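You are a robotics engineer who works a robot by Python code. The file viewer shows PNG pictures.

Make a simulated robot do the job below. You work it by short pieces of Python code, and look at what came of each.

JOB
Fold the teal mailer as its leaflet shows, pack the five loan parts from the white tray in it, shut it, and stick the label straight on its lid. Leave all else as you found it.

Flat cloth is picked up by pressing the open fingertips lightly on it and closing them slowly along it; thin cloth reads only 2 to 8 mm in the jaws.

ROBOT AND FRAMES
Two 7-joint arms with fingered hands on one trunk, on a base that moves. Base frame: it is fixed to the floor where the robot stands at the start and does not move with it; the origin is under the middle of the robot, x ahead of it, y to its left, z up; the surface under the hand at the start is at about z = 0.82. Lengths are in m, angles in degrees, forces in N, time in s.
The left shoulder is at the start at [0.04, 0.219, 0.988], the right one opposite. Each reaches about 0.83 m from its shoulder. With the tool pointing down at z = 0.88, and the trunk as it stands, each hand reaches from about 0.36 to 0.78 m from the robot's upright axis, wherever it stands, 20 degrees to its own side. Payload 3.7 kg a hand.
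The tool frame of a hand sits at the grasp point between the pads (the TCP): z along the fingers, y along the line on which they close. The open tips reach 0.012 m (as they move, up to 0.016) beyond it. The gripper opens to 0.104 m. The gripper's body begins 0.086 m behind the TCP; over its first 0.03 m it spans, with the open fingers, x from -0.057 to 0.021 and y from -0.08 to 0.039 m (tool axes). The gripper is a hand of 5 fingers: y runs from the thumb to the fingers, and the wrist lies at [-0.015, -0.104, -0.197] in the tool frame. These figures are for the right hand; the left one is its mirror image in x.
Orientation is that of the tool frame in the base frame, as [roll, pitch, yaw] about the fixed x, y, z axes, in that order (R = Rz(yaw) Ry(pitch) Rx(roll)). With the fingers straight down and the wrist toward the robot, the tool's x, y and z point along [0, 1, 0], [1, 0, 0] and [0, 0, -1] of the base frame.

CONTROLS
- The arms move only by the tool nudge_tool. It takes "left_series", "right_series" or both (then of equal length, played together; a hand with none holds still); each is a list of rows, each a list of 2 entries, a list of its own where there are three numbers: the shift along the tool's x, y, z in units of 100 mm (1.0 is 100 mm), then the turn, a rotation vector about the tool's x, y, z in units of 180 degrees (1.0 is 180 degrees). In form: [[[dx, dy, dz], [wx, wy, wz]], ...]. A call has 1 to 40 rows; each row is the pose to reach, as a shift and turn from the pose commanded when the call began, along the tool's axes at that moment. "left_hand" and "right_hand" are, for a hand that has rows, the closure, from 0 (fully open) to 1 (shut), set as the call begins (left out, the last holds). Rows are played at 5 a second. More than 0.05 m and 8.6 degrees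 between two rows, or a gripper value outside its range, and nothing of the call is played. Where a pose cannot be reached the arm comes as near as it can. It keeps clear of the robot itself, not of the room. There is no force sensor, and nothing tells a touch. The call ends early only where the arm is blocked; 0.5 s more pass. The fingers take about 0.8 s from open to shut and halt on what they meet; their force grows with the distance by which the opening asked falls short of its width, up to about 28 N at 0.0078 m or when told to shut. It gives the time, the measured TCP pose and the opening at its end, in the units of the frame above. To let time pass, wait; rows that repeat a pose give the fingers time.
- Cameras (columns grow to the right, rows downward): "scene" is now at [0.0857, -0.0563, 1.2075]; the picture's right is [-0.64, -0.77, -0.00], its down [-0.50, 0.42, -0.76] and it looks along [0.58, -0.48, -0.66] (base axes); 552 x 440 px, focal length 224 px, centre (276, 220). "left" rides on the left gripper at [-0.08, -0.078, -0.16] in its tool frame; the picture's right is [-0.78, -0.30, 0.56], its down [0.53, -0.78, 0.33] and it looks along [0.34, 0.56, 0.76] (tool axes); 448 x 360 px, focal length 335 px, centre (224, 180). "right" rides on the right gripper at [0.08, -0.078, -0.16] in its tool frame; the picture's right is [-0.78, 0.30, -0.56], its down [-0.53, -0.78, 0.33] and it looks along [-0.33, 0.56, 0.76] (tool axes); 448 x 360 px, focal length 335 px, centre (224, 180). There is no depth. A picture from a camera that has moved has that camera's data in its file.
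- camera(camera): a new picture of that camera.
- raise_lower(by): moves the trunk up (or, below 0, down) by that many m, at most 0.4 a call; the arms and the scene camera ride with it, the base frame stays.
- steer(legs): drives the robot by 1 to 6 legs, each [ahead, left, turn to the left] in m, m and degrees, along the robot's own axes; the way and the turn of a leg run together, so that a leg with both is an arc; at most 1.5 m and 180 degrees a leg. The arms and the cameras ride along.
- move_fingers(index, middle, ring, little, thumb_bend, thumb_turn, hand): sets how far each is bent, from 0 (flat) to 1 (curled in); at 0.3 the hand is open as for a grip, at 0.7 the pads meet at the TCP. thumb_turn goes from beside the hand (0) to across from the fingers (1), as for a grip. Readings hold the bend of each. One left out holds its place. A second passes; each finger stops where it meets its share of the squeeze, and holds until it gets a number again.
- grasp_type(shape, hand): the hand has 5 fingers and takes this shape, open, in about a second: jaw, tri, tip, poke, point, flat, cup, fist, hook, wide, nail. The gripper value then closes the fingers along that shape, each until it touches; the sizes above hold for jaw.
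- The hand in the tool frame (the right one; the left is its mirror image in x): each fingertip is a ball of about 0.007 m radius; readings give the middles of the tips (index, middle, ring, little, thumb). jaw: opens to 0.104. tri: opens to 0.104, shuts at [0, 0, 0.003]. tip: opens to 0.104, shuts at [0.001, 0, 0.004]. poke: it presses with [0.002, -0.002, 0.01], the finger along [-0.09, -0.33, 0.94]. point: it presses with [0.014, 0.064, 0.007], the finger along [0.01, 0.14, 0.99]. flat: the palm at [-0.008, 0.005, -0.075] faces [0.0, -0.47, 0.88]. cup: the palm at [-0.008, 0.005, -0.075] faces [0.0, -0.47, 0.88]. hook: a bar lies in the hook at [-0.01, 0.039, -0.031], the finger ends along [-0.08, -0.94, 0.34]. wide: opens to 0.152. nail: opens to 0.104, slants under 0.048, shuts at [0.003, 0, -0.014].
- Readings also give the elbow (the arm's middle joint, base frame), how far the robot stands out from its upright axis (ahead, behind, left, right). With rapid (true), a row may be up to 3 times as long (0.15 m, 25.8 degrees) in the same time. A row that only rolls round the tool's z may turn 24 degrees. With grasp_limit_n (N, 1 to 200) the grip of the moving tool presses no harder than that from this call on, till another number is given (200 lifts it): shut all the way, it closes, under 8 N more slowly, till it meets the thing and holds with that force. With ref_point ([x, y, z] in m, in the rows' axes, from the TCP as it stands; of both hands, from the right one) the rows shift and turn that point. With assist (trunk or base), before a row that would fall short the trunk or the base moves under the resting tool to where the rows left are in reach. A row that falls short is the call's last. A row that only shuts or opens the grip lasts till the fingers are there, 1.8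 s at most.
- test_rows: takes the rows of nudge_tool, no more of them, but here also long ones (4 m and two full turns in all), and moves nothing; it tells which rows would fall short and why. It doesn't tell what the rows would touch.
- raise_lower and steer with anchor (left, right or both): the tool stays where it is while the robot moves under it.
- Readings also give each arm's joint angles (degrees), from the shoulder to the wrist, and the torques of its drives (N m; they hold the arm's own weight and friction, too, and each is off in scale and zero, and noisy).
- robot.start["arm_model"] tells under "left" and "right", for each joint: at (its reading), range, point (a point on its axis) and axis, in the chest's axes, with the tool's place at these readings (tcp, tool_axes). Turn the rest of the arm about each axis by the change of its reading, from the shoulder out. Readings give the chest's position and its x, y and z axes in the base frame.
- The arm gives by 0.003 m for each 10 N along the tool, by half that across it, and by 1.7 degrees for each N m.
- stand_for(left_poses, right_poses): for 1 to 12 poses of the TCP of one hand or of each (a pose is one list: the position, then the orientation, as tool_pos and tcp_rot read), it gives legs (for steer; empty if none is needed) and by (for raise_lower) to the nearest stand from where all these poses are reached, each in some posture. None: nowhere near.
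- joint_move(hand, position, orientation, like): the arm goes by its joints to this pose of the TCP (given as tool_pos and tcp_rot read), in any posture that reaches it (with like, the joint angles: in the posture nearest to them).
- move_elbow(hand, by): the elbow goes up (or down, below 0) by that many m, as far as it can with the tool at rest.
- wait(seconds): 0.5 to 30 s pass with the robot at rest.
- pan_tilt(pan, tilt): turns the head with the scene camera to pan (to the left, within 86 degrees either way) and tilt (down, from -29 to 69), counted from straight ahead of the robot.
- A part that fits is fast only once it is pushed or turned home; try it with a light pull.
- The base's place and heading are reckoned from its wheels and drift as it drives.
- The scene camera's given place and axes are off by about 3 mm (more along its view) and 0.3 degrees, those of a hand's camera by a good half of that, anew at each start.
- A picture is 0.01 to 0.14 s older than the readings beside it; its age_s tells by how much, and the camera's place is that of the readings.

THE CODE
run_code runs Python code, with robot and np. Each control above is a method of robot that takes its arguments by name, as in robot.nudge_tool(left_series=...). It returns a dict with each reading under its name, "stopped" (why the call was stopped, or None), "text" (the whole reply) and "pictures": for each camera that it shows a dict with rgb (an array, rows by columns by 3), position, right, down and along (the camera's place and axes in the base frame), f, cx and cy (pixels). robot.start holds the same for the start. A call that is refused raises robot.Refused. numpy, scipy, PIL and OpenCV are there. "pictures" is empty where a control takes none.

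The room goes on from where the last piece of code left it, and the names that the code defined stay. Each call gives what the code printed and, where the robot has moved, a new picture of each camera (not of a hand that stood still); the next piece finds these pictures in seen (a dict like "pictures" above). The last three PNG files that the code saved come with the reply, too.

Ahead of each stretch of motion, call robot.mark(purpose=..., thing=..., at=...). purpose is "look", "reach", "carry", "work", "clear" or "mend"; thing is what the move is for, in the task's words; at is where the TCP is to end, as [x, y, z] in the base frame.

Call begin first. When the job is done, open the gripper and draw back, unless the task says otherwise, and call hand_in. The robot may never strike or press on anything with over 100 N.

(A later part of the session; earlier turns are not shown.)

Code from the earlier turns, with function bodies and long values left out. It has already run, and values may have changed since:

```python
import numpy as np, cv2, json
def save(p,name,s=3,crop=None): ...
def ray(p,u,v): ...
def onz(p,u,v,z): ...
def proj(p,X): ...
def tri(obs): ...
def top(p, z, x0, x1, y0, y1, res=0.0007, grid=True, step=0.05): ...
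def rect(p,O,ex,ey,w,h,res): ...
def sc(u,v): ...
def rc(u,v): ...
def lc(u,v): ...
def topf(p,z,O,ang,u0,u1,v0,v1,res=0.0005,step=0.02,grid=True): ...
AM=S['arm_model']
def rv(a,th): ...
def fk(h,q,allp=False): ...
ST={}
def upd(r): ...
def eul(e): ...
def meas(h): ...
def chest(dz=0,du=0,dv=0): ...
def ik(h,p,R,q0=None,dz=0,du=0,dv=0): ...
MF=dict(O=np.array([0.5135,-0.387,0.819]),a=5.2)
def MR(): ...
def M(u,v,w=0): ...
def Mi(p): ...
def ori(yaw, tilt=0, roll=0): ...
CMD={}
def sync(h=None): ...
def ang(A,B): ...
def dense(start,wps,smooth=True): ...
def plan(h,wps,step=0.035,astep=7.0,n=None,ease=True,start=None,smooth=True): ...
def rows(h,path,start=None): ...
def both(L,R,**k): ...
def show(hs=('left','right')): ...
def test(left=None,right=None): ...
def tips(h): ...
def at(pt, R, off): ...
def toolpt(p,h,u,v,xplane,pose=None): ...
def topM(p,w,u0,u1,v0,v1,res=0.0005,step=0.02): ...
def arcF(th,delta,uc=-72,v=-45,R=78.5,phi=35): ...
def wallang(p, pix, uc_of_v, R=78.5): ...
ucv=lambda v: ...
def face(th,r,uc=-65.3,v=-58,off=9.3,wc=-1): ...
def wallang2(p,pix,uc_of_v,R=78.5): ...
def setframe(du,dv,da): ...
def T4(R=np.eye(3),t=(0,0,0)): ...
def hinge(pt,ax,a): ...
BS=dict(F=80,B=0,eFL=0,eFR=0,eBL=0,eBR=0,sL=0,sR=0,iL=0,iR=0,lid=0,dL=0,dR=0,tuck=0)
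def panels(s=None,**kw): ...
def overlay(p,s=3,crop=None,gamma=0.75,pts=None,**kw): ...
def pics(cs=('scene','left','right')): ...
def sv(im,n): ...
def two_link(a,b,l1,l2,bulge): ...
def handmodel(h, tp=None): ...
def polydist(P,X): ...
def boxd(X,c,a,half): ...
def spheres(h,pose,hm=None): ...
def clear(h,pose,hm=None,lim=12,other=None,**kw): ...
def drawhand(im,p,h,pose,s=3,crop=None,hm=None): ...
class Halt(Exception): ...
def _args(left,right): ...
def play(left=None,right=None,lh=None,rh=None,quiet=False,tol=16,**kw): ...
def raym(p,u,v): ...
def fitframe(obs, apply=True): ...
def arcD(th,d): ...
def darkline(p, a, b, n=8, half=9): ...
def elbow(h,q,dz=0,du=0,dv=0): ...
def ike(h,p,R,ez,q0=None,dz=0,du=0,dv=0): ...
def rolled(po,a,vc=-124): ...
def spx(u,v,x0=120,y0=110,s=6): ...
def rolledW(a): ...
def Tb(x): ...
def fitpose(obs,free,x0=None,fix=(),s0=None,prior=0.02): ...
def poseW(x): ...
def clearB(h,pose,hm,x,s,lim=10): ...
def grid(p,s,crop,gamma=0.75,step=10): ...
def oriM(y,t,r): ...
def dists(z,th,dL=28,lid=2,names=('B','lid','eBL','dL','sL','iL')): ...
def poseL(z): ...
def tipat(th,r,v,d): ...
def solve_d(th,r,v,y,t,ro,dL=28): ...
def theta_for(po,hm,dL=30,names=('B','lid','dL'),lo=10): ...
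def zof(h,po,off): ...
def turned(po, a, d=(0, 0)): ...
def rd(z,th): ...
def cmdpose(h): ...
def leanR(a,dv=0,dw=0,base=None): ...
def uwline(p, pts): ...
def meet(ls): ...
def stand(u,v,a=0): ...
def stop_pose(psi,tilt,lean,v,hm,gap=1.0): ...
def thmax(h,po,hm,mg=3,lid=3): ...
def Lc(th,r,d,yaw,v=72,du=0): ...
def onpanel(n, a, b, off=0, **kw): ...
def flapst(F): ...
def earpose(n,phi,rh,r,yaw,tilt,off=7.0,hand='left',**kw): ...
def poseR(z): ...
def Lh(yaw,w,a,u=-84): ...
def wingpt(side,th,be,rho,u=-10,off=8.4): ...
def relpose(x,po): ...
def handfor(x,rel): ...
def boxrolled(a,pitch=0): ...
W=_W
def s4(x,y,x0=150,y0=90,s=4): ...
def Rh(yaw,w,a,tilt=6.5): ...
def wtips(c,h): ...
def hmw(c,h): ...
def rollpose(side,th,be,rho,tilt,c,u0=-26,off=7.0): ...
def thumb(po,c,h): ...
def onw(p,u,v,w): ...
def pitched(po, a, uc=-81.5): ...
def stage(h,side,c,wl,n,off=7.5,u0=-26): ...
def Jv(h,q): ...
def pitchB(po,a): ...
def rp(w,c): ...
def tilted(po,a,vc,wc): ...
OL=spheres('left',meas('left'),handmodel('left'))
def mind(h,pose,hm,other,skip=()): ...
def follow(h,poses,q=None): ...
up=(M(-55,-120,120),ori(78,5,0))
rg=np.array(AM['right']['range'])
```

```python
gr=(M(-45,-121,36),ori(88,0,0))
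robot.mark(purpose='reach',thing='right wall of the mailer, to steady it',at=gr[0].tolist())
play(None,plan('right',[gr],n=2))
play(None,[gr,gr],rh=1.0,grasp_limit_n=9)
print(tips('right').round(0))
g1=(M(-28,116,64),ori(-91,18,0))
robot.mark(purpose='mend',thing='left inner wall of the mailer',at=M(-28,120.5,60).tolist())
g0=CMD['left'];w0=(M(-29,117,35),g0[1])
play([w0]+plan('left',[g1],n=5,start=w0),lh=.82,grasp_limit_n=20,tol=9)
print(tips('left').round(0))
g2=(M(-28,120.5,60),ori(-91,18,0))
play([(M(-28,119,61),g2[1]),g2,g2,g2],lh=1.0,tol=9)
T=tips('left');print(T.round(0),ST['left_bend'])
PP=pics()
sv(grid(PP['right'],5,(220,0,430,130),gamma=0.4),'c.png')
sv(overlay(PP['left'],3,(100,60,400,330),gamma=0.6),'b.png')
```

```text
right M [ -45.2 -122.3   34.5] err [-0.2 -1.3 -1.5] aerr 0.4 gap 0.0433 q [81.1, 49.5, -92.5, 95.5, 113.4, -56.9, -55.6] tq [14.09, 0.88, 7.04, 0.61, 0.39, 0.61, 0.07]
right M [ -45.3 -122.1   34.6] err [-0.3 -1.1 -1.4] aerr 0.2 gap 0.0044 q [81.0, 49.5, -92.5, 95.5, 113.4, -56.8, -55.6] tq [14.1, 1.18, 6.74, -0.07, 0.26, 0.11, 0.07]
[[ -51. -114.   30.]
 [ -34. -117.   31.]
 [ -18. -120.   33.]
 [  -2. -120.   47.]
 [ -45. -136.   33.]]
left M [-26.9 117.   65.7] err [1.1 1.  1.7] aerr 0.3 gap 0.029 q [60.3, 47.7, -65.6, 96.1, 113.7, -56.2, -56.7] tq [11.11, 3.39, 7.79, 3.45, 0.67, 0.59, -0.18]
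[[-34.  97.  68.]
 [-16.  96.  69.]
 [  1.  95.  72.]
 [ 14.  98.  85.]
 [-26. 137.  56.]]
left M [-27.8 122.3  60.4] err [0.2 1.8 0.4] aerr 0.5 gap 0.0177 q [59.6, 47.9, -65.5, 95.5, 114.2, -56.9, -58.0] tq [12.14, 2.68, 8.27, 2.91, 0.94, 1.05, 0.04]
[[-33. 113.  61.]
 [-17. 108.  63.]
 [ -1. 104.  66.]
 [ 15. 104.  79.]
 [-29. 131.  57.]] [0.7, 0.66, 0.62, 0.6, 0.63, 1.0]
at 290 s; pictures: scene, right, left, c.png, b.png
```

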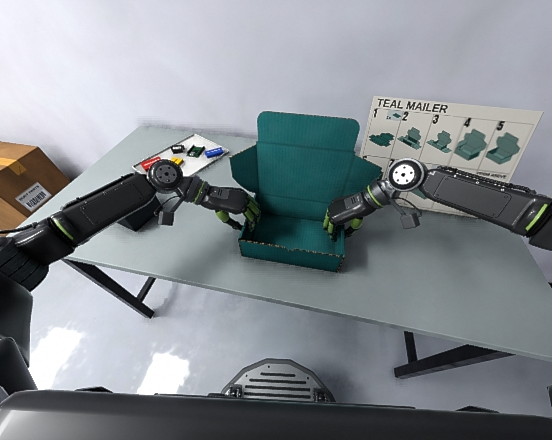

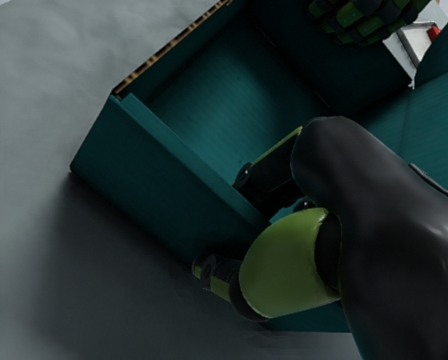

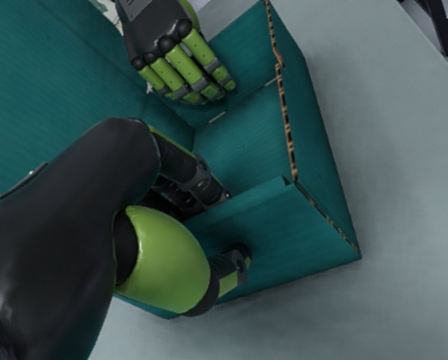

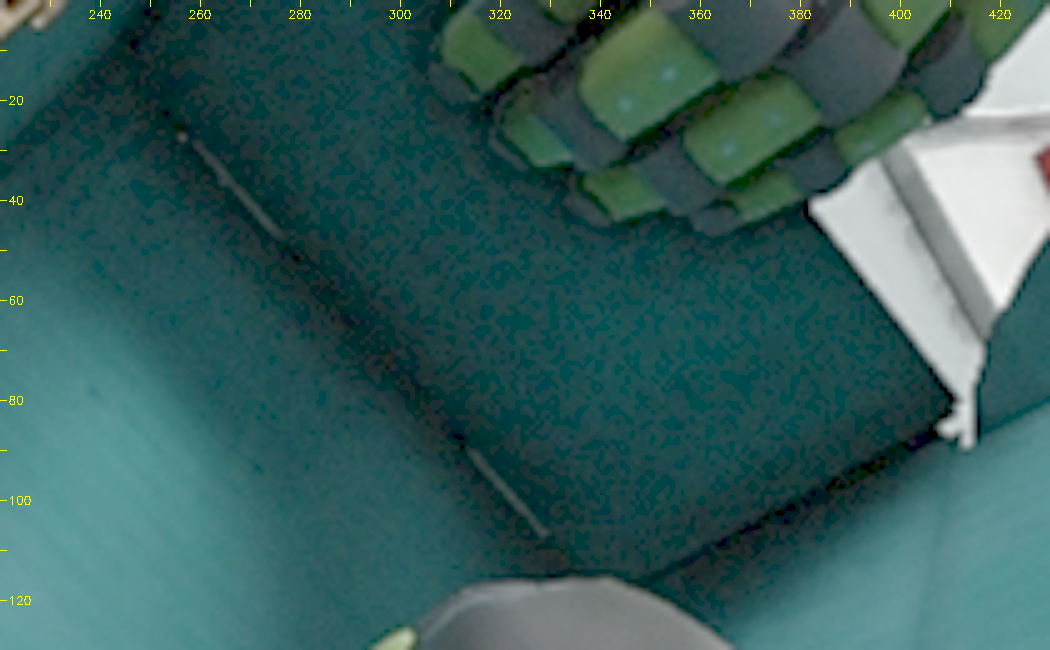

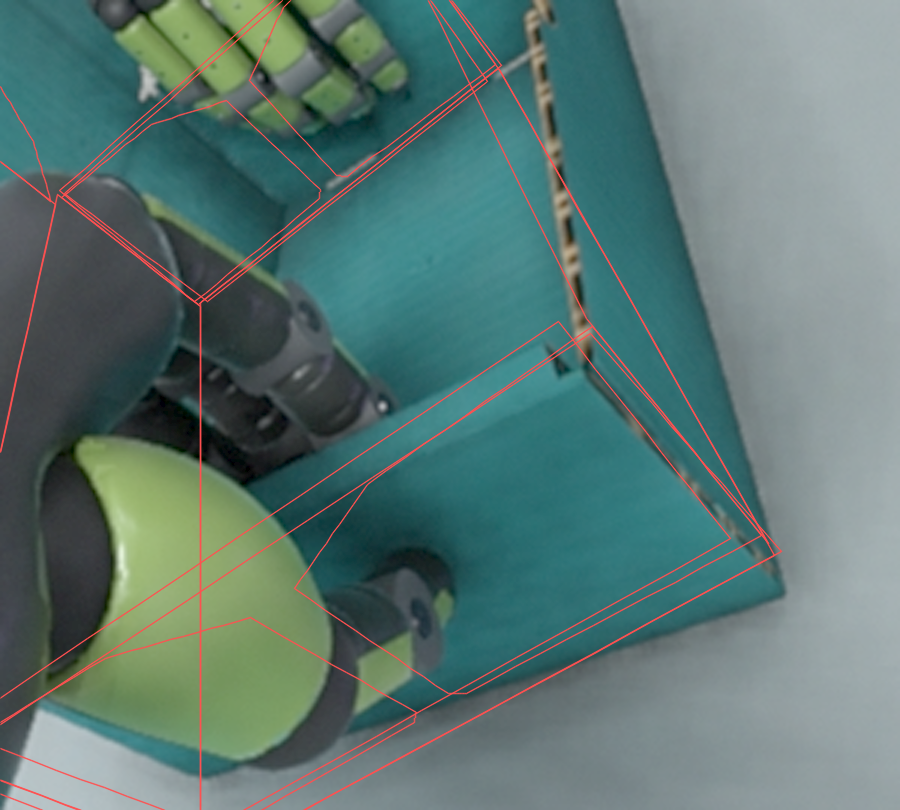

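```python
pl=PP['left'];ps=PP['scene'];pr=PP['right']
def refit(front,rear,p,side='L',verbose=True):
    g_=1 if side=='L' else -1
    a_=onw(p,*front,0.5);b_=onw(p,*rear,0.5)
    da=np.degrees(np.arctan2(b_[1]-a_[1],b_[0]-a_[0]))+0.25*g_
    c_=a_[:2]-rv([0,0,1],da)[:2,:2]@np.array([-81.7,124.7*g_])
    print(a_.round(1),b_.round(1),round(da,1),c_.round(1));return c_,da
c_,da=refit((361.5,258),(170,318.5),pl)
print('R',refit((70.5,171),(266,328),pr,'R'))
setframe(c_[0],c_[1],da);print(MF)
sv(overlay(ps,6,(215,95,395,285)),'a.png');sv(overlay(pr,2,None,gamma=.5),'c.png');sv(overlay(pl,2,None,gamma=.6),'b.png')
print(zof('left',CMD['left'],[0,0,0]).round(1),zof('right',CMD['right'],[0,0,0]).round(1));print(tips('right').round(0));print(tips('left').round(0))
```

```text
[-79.4 132.3   0.5] [ 78.5 100.5   0.5] -11.1 [-23.3  -5.8]
[-130.3 -110.     0.5] [  30.2 -143.8    0.5] -12.2 [-24.1  -5.3]
R (array([-24.11240875,  -5.31076693]), np.float64(-12.169578378692082))
{'O': array([ 0.44345633, -0.466925  ,  0.82      ]), 'a': np.float64(-1.5235826778832386)}
[-29.  123.   60.  -79.9  18.   -0. ] [   1.  -117.2   36.    99.1    0.     0. ]
[[  -6. -111.   33.]
 [  11. -111.   33.]
 [  28. -111.   37.]
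 [  44. -107.   49.]
 [   3. -131.   34.]]
[[-33. 114.  61.]
 [-16. 113.  63.]
 [  0. 112.  66.]
 [ 16. 115.  79.]
 [-32. 133.  57.]]
at 290 s; pictures: a.png, c.png, b.png
```

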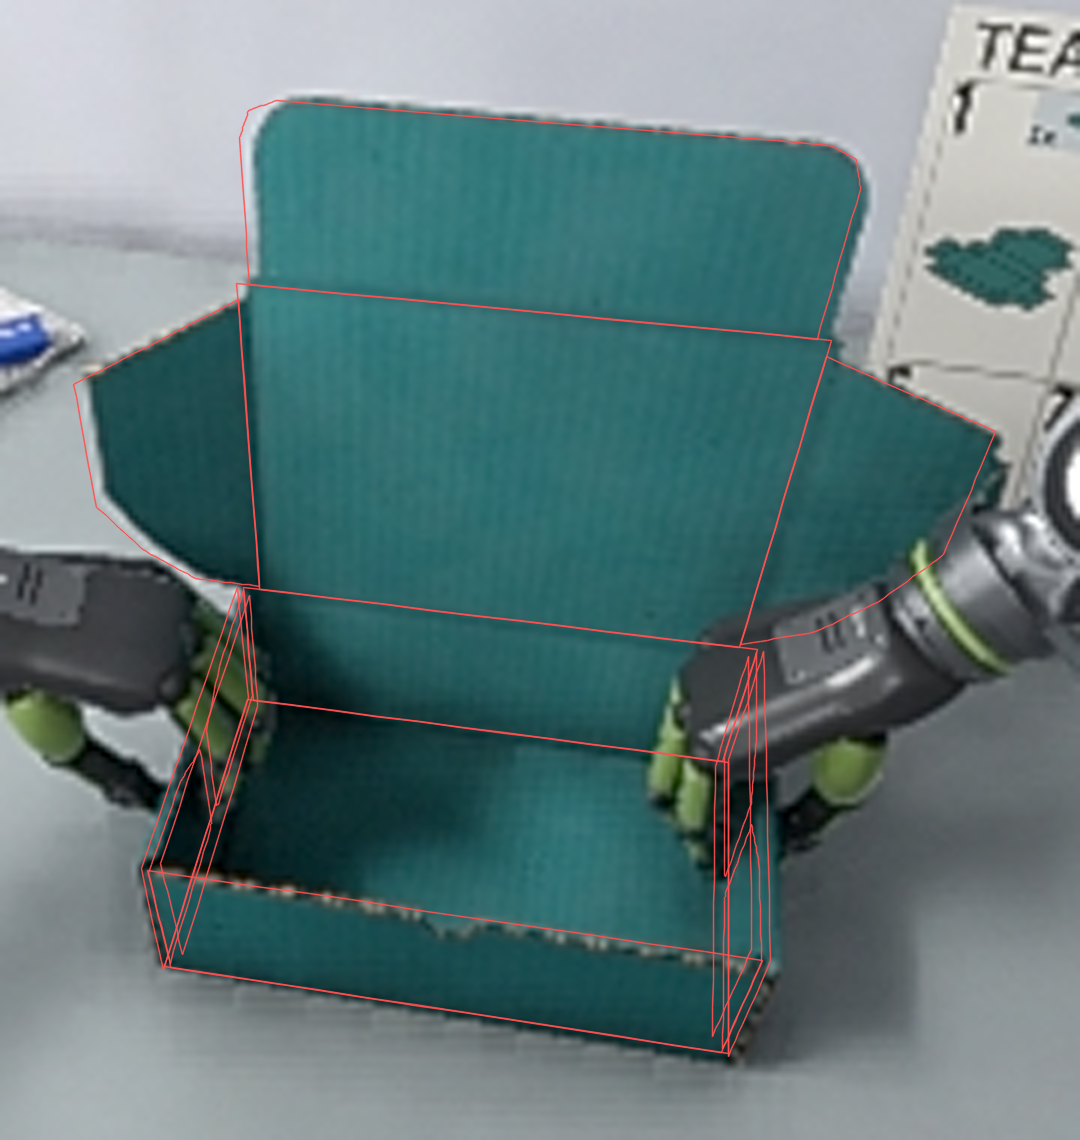

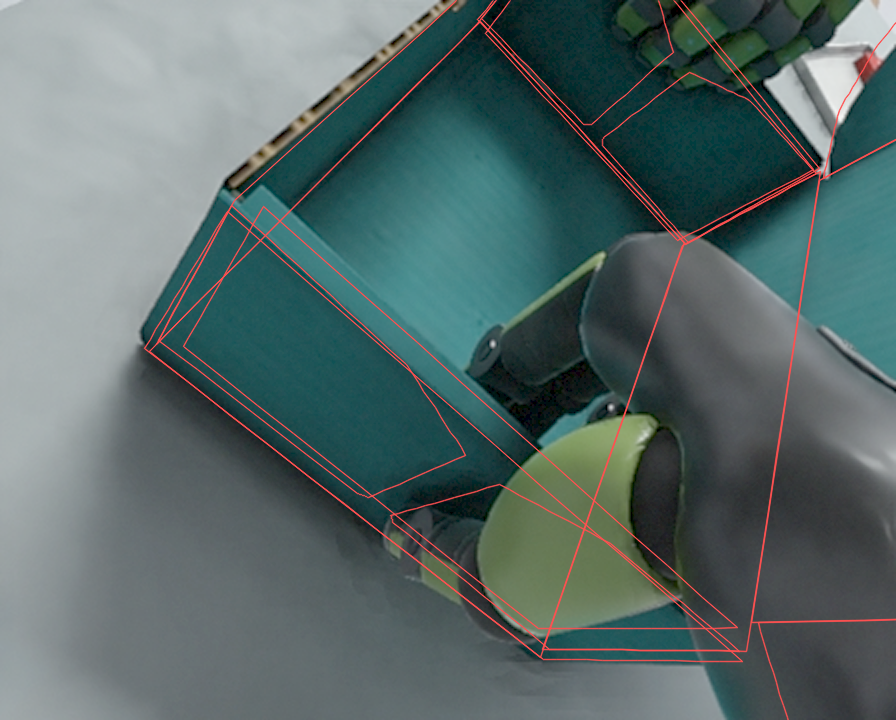

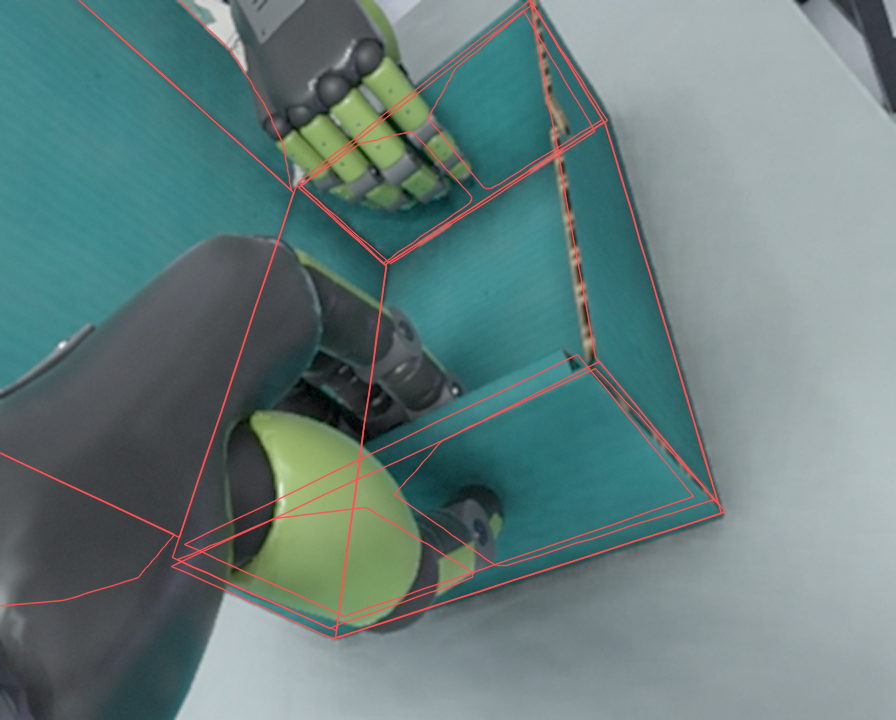

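```python
g=CMD['left'];P1=PP
L=[tilted(g,a,123.5,59) for a in(5,11,17,23,29,34,36,36,36,36)];L=[(p-[0,0,min(.003,.001*(i+1))],R) for i,(p,R) in enumerate(L)]
print(zof('left',L[-1],[0,0,0]).round(1),clear('left',L[-1],None,lim=8))
robot.mark(purpose='work',thing='left inner wall of the mailer, tabs into their slots',at=L[-1][0].tolist())
play(L,tol=9);show(['right'])
print(tips('left').round(0),ST['left_bend'])
PP=pics()
sv(np.vstack([grid(P1['right'],5,(220,0,430,125),gamma=0.4),grid(PP['right'],5,(220,0,430,125),gamma=0.4)]),'c.png')
sv(overlay(PP['left'],2,None,gamma=0.6),'b.png')
```

```text
[-29.  122.5  56.5 -79.9 -17.5   6.2] idx-eFL -0, mid-eFL 2, ring-eFL 6, th-eFL 1, ring-eBL 5, idx-sL 3, mid-sL 5, ring-sL 7, th-sL -2, idx-iL -4, mid-iL -2, ring-iL 0, lit-iL 5, th-iL 5
left M [-27.9 121.2  59.3] err [ 1.1 -1.3  2.8] aerr 0.6 gap 0.01 q [77.7, 36.3, -81.4, 101.0, 83.9, -72.4, -27.5] tq [11.14, 1.93, 6.74, 1.58, -0.18, 0.18, -0.16]
right M [   1.1 -118.    36.4] err [ 0.1 -0.8  0.4] aerr 0.4 gap 0.0028 q [80.6, 49.4, -92.7, 95.1, 113.3, -56.6, -56.0] tq [14.04, 0.55, 7.45, 0.33, 0.51, 0.63, 0.02]
[[-32. 113.  53.]
 [-16. 112.  55.]
 [  2. 113.  58.]
 [ 15. 111.  72.]
 [-30. 133.  61.]] [0.7, 0.67, 0.65, 0.68, 0.67, 1.0]
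at 293 s; pictures: scene, left, c.png, b.png
```

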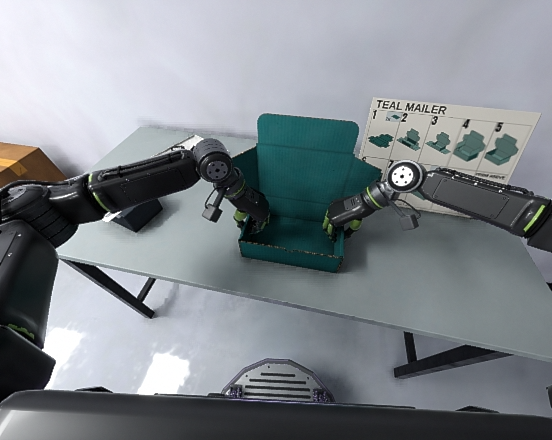

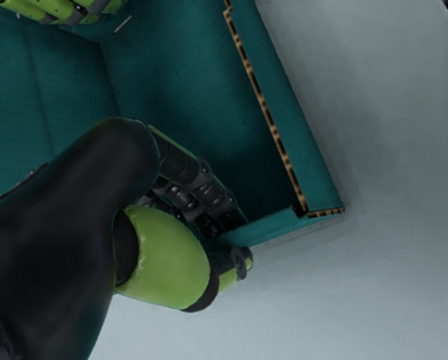

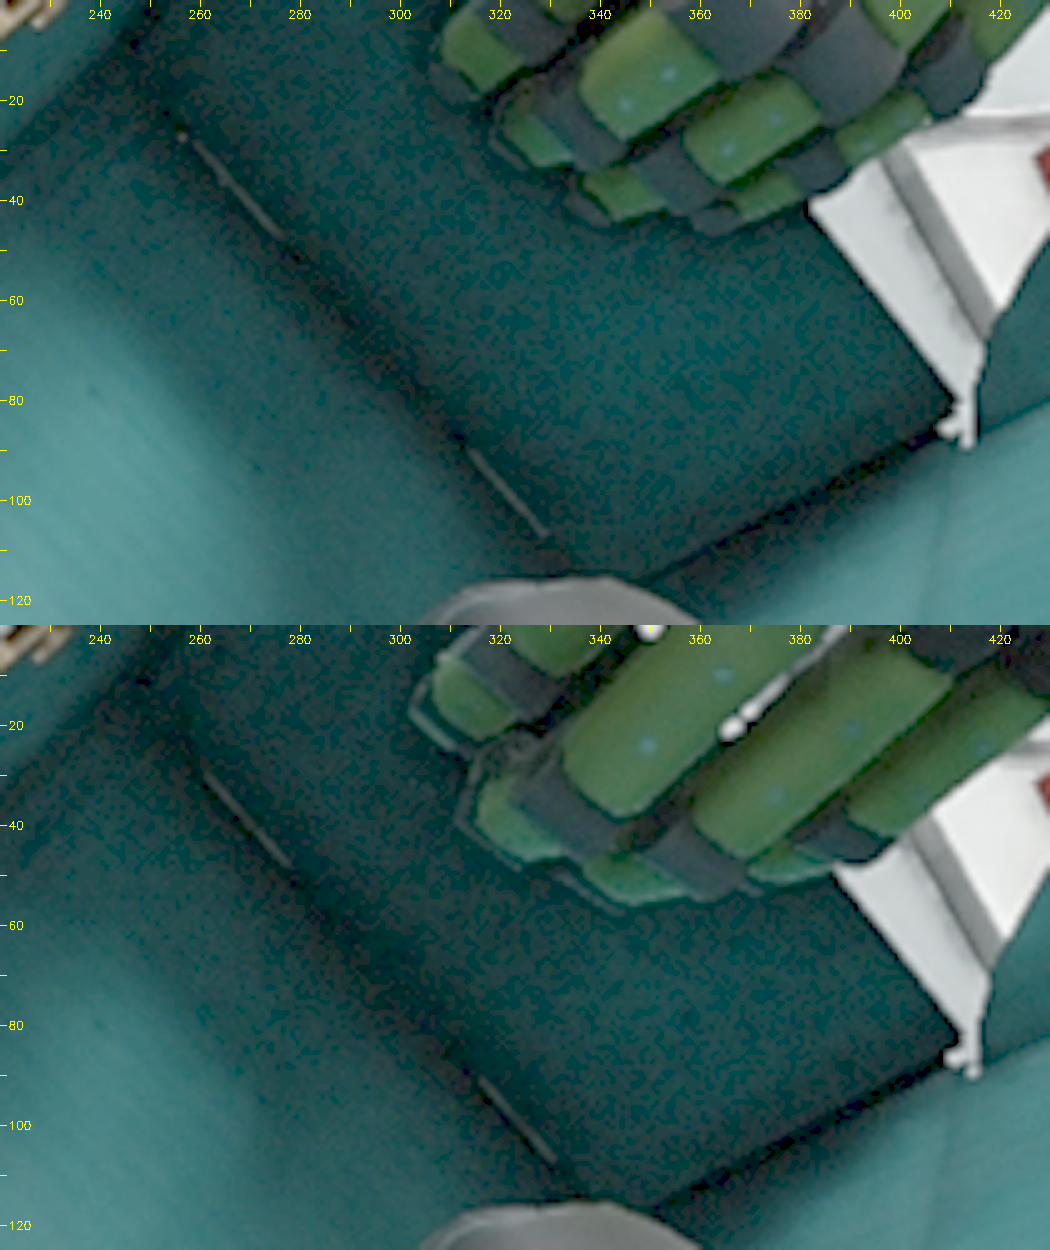

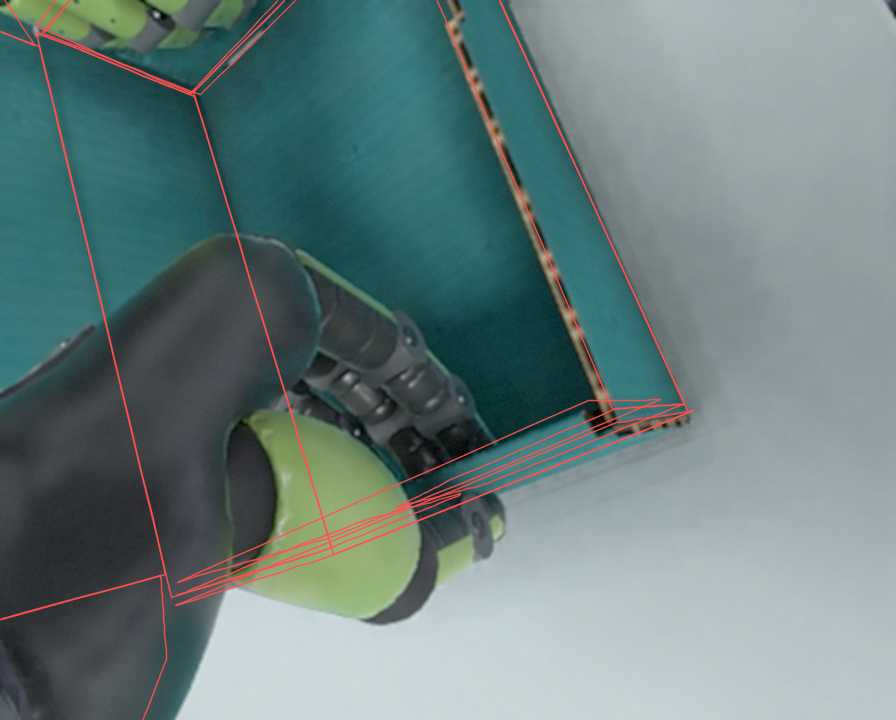

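```python
robot.mark(purpose='clear',thing='left wall of the mailer',at=M(-29,120,62).tolist())
g=CMD['left'];P1=PP
play([(g[0]+[0,0,.002],g[1]),(M(-29,119,61),ori(-82,-12,4))],lh=.76)
print(tips('left').round(0),ST['left_bend'])
PP=pics()
sv(np.vstack([grid(P1['right'],5,(220,0,430,125),gamma=0.4),grid(PP['right'],5,(220,0,430,125),gamma=0.4)]),'c.png')
sv(grid(PP['left'],4,(150,120,400,300),gamma=0.5),'b.png')
```

```text
left M [-28.3 119.   62.2] err [0.7 0.  1.2] aerr 0.2 gap 0.0332 q [75.9, 37.9, -78.7, 99.6, 89.1, -70.5, -32.7] tq [12.01, 1.4, 8.04, 2.37, 0.1, 0.54, -0.19]
[[-30.  96.  53.]
 [-14.  97.  55.]
 [  3.  99.  59.]
 [ 16.  96.  72.]
 [-32. 144.  64.]] [0.57, 0.57, 0.57, 0.58, 0.56, 1.0]
at 294 s; pictures: scene, left, c.png, b.png
```

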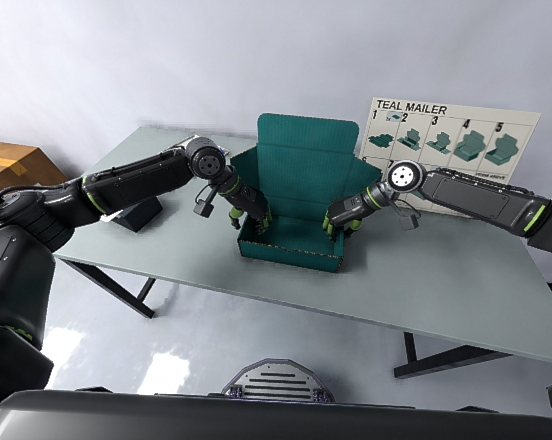

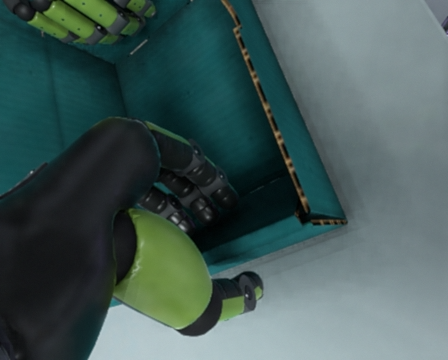

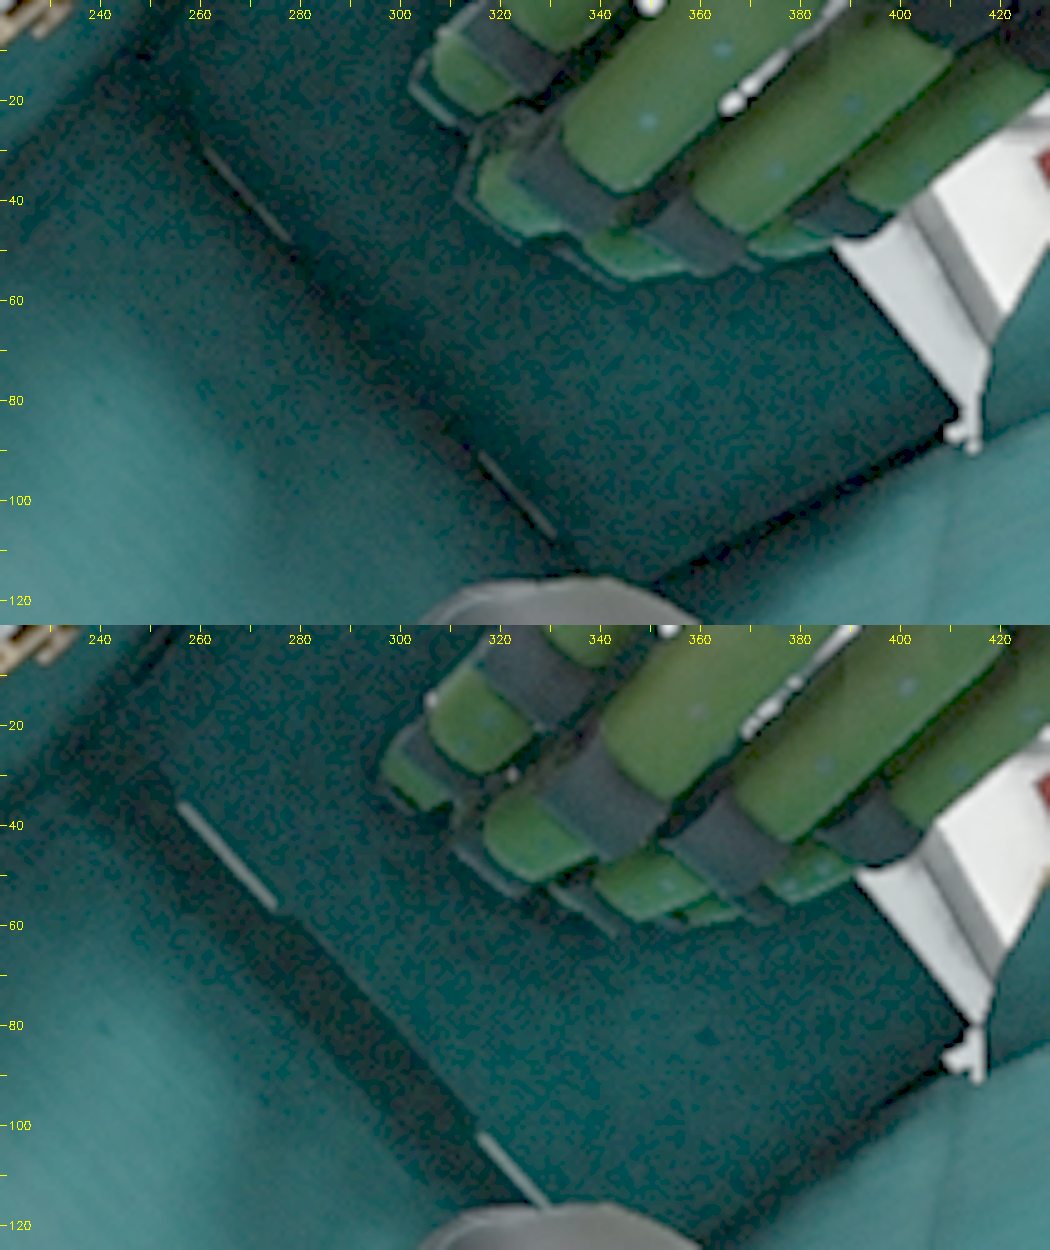

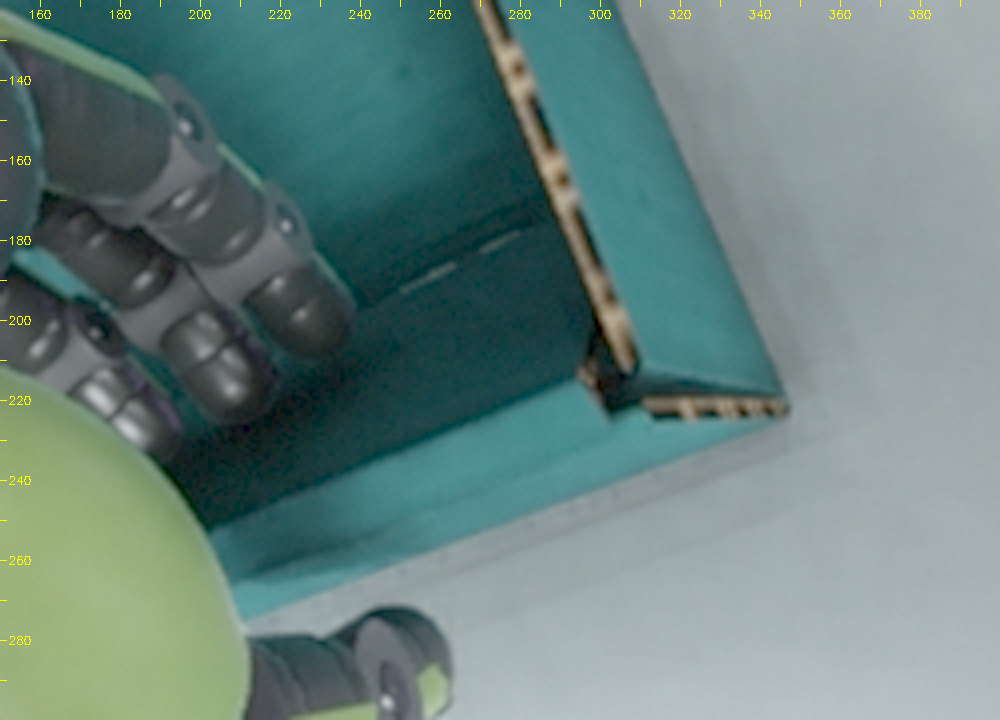

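```python
cL=.66;FL_=wtips(cL,'left')[1].copy();FL_[0]=0
def lp(v,w,tilt,u=-26,yaw=-90,c=None):
    f=wtips(c or cL,'left')[1].copy();f[0]=0
    return at(M(u,v,w),ori(yaw,tilt,0),f)
wps=[lp(86,72,0,yaw=-85),lp(95,96,14,yaw=-88),lp(122,108,25)]
for po in wps: print(Mi(po[0]).round(0),thumb(po,cL,'left').round(0))
robot.mark(purpose='mend',thing='left inner wall of the mailer',at=wps[-1][0].tolist())
play(plan('left',wps,step=.025,astep=7),lh=cL,grasp_limit_n=200)
print(tips('left').round(0))
PP=pics()
sv(grid(PP['right'],4,(220,0,448,140),gamma=0.45),'c.png')
sv(grid(PP['left'],4,(180,130,448,360),gamma=0.55),'b.png')
sv(overlay(PP['scene'],10,(220,190,310,270),gamma=.55,sL=80,iL=115),'a.png')
```

```text
[-29. 119.  78.] [-32. 152.  75.]
[-27. 128.  94.] [-28. 160.  82.]
[-26. 154.  99.] [-26. 183.  82.]
left M [-24.5 155.9 100.3] err [1.5 1.7 0.9] aerr 0.5 gap 0.0521 q [60.2, 46.8, -59.3, 84.8, 127.4, -71.9, -73.5] tq [12.17, 3.18, 7.21, 3.45, 0.92, 0.37, -0.1]
[[-30. 125. 111.]
 [-14. 124. 111.]
 [  4. 127. 115.]
 [ 18. 129. 127.]
 [-25. 186.  84.]]
at 296 s; pictures: scene, left, c.png, b.png, a.png
```

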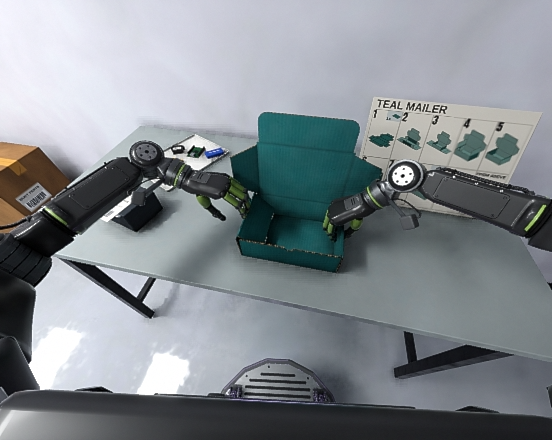

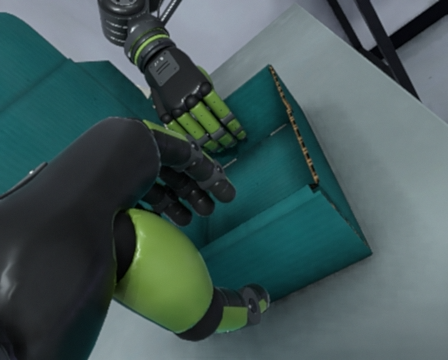

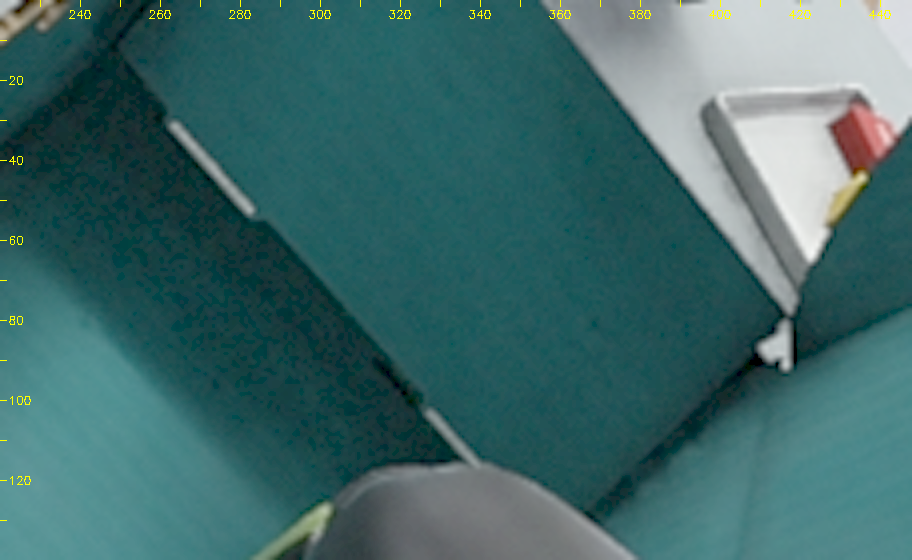

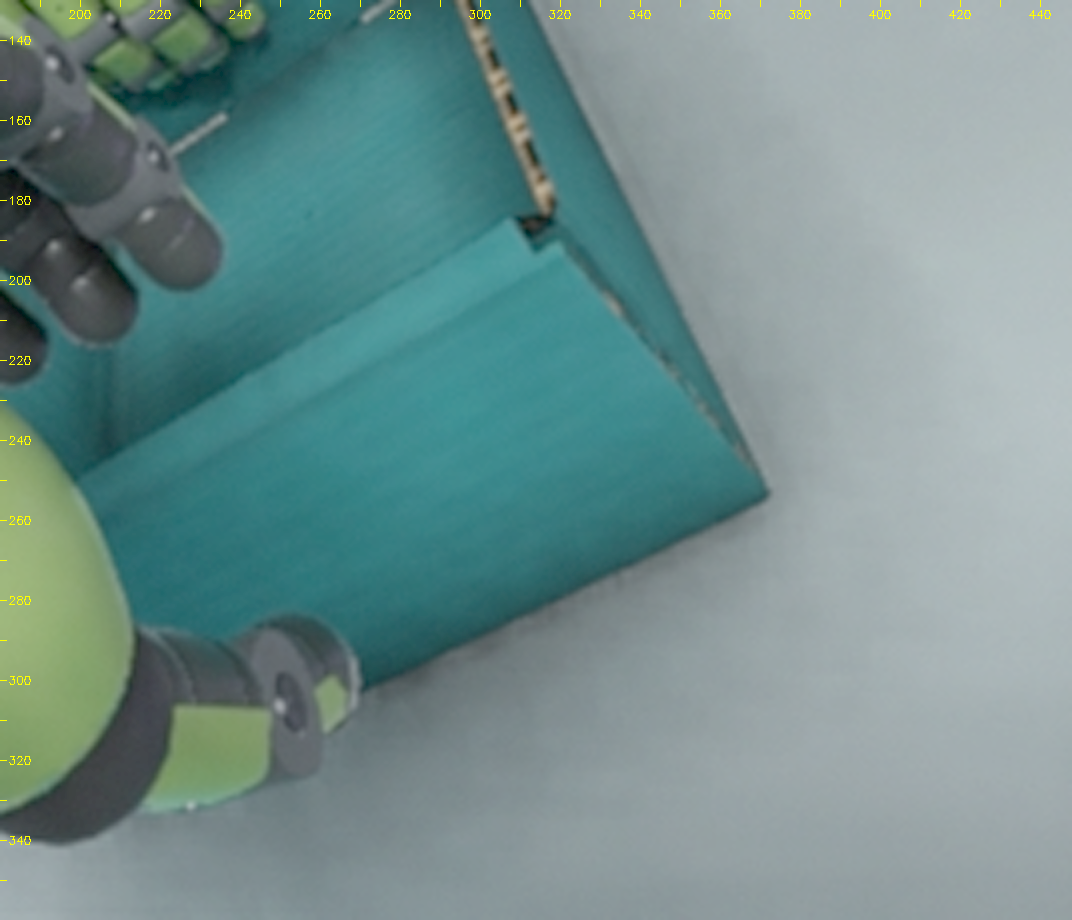

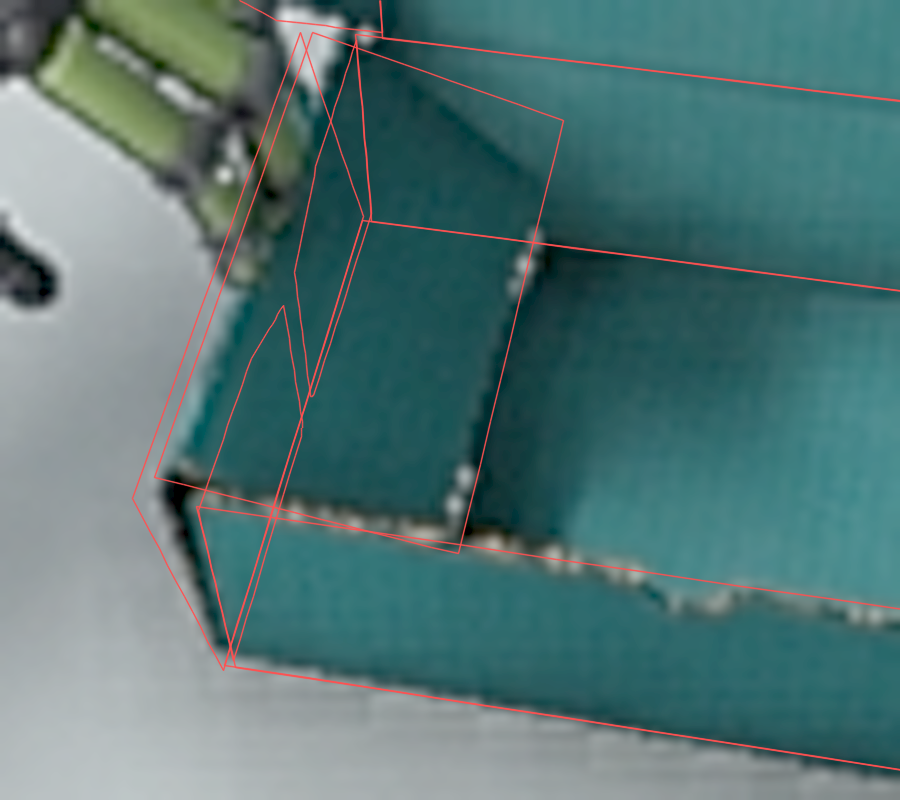

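```python
pl=PP['left'];ps=PP['scene'];pr=PP['right']
print(refit((372.5,253.5),(272,301.5),pl))
def plane2(p,a,b):
    o,d1=raym(p,*a);_,d2=raym(p,*b);return o,d1,d2
def vw(p,px):  # ray in the v-w plane
    o,d=raym(p,*px);return o[1:],d[1:]/np.linalg.norm(d[1:])
def isect(A,B):
    t=np.linalg.solve(np.c_[A[1],-B[1]],B[0]-A[0]);return A[0]+A[1]*t[0]
print('ridge',isect(vw(pl,(308,184.5)),vw(pr,(356,0))),isect(vw(pl,(200,249)),vw(pr,(416,77))))
for nm,px in dict(notch=(313,193),outer_top=(319,190.5),band=(250,228.5),fw_corner=(317,184.5)).items():
    o,d=vw(pl,px);print(nm,[(w,round(o[0]+d[0]*(w-o[1])/d[1],1)) for w in(78,80,82)])
o,d=vw(pr,(272,42));print('tab ray',[(v,round(o[1]+d[1]*(v-o[0])/d[0],1)) for v in(50,55,60,65,70)])
X,e=tri([(pr,272,42),(ps,264,239.5)]);print(Mi(X),e)
# lid notch and back wall corner as references
for nm,px in dict(notch_tip=(416.5,92),lobe=(409.5,87)).items():
    o,d=raym(pr,*px);t=(84-o[0])/d[0];print(nm,(o+d*t).round(1))
```

```text
[-78.8 127.1   0.5] [  9.3 124.9   0.5] -1.2 [0.4 0.7]
(array([0.37264908, 0.7337231 ]), np.float64(-1.1761410157950674))
ridge [129.15566931  85.51979103] [126.02200355  85.13301329]
notch [(78, np.float64(129.2)), (80, np.float64(131.7)), (82, np.float64(134.2))]
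outer_top [(78, np.float64(130.2)), (80, np.float64(132.6)), (82, np.float64(135.1))]
band [(78, np.float64(126.7)), (80, np.float64(129.2)), (82, np.float64(131.7))]
fw_corner [(78, np.float64(124.2)), (80, np.float64(126.7)), (82, np.float64(129.3))]
tab ray [(50, np.float64(45.0)), (55, np.float64(42.1)), (60, np.float64(39.2)), (65, np.float64(36.3)), (70, np.float64(33.4))]
[-39.66460528  72.18123931  32.82926779] [array([1.1, 0.1]), array([0. , 0.4])]
notch_tip [ 84.  101.3  86. ]
lobe [ 84.  118.3  78.1]
at 296 s; pictures: none, as the robot has not moved
```

```python
T=tips('left');print([proj(pl,W(t)).round(1) for t in T])
T2=tips('right');print([proj(pl,W(t)).round(1) for t in T2]);print([proj(ps,W(t)).round(1) for t in T])
sv(overlay(pl,4,(150,50,400,300),gamma=.6,pts=list(T)+list(T2),sL=88,iL=135),'b.png')
sv(overlay(pr,2,None,gamma=.5,pts=list(T2),sL=88,iL=135),'c.png')
sv(overlay(ps,8,(215,180,355,280),gamma=.55,pts=list(T),sL=88,iL=135),'a.png')
```

```text
[array([222.9, 193.8]), array([203.6, 206. ]), array([179.4, 219. ]), array([150.5, 222.2]), array([251.8, 300.9])]
[array([240.1, 134.4]), array([231.3, 141.4]), array([220., 146.]), array([205.4, 148.6]), array([233.9, 130.6])]
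[array([242.3, 215.3]), array([244.6, 210.6]), array([245.3, 204.4]), array([245.1, 197.1]), array([221.6, 217.7])]
at 296 s; pictures: b.png, c.png, a.png
```

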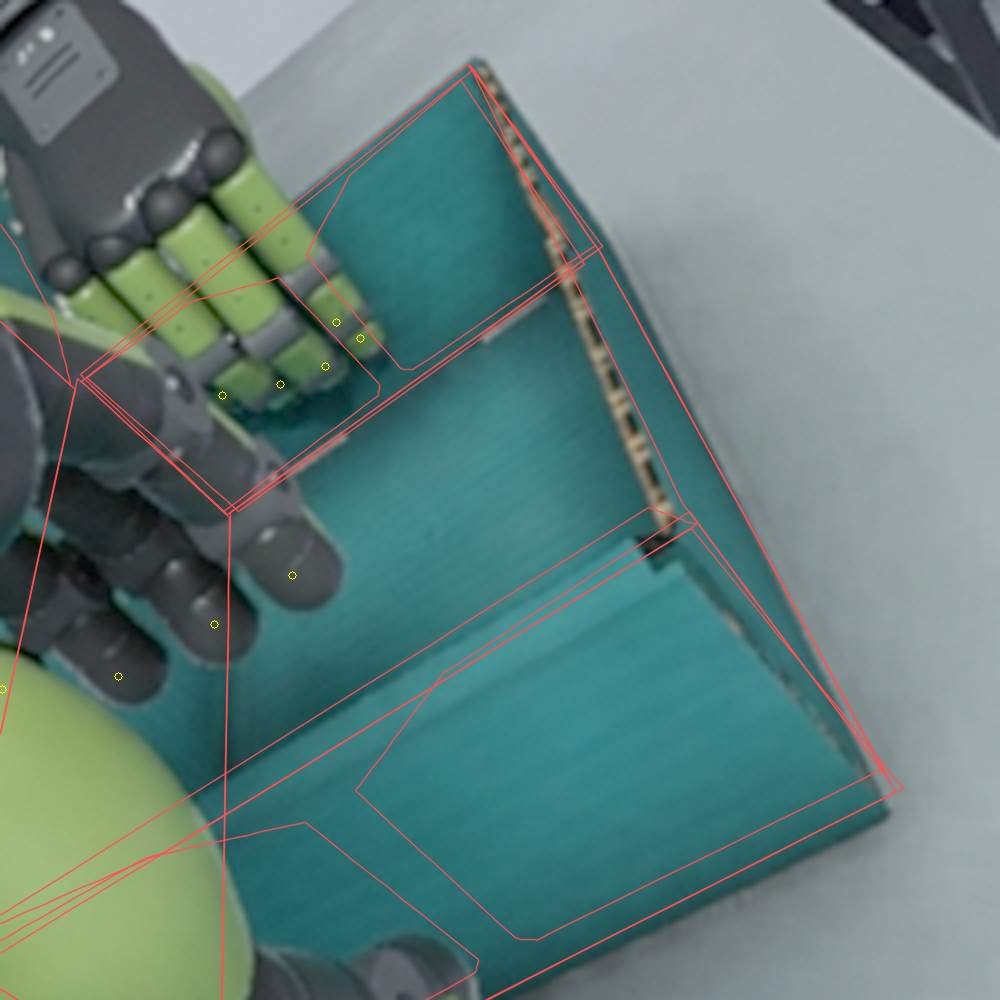

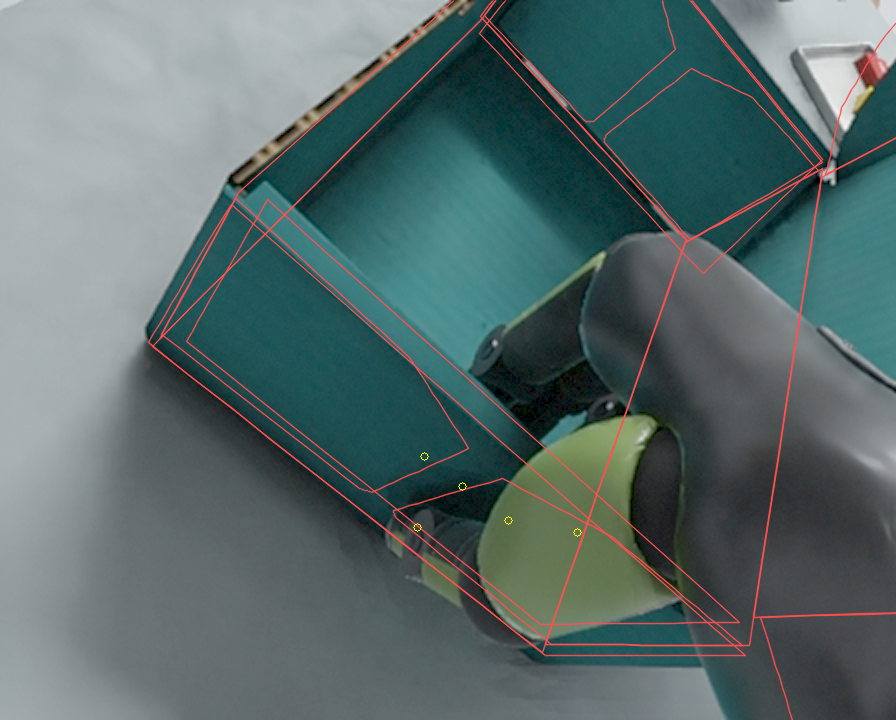

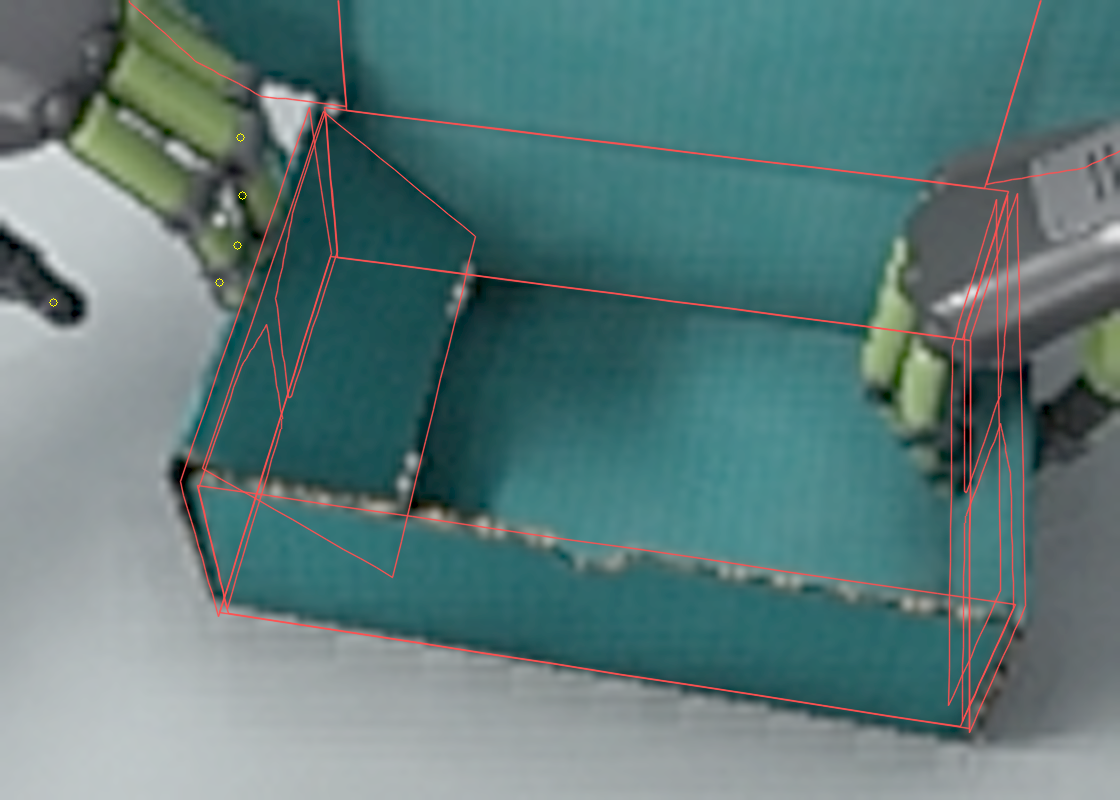

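```python
setframe(1,3.5,-0.8)
print(tips('left').round(0))
wps=[lp(119.5,98,16,u=-18),lp(121,88,14,u=-18),lp(126,83,16,u=-18),lp(132,80,20,u=-18),lp(137,79,24,u=-18),lp(141,78,28,u=-18)]
print([clear('left',po,hmw(cL,'left'),lim=10,sL=80,iL=110) for po in(wps[0],wps[-1])])
robot.mark(purpose='mend',thing='top creases of the left wall',at=wps[-1][0].tolist())
L=plan('left',[wps[0]],n=2)+wps[1:]+[wps[-1]]
play(L,tol=15);show(['right'])
print(tips('left').round(0),ST['left_bend'])
PP=pics()
kw=dict(sL=78,iL=105)
sv(overlay(PP['right'],4,(220,0,448,140),gamma=0.45,**kw),'c.png')
sv(overlay(PP['left'],3,(150,60,448,360),gamma=0.55,**kw),'b.png')
sv(overlay(PP['scene'],8,(215,180,355,280),gamma=.55,**kw),'a.png')
```

```text
[[-33. 121. 111.]
 [-17. 120. 111.]
 [  1. 123. 115.]
 [ 15. 126. 127.]
 [-28. 182.  84.]]
['idx-iL 9, mid-iL 9', 'idx-sL -4, mid-sL -4, ring-sL -2, idx-iL 2, mid-iL -0, ring-iL 2']
left M [-16.2 172.2  77.4] err [ 1.8 -0.5  9.6] aerr 1.7 gap 0.0525 q [57.6, 44.4, -58.1, 74.2, 131.9, -77.0, -83.8] tq [5.88, 5.45, 2.23, 1.8, -2.12, -0.22, -0.23]
right M [   2.3 -122.    36.4] err [ 0.6 -1.3  0.4] aerr 0.3 gap 0.0047 q [80.7, 49.3, -92.6, 95.0, 113.4, -56.7, -56.0] tq [13.71, 0.31, 6.99, 0.14, 0.37, 0.39, 0.03]
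[[-22. 143.  91.]
 [ -5. 140.  91.]
 [ 12. 144.  94.]
 [ 26. 148. 106.]
 [-16. 200.  59.]] [0.51, 0.48, 0.5, 0.5, 0.5, 1.0]
at 298 s; pictures: scene, left, c.png, b.png, a.png
```

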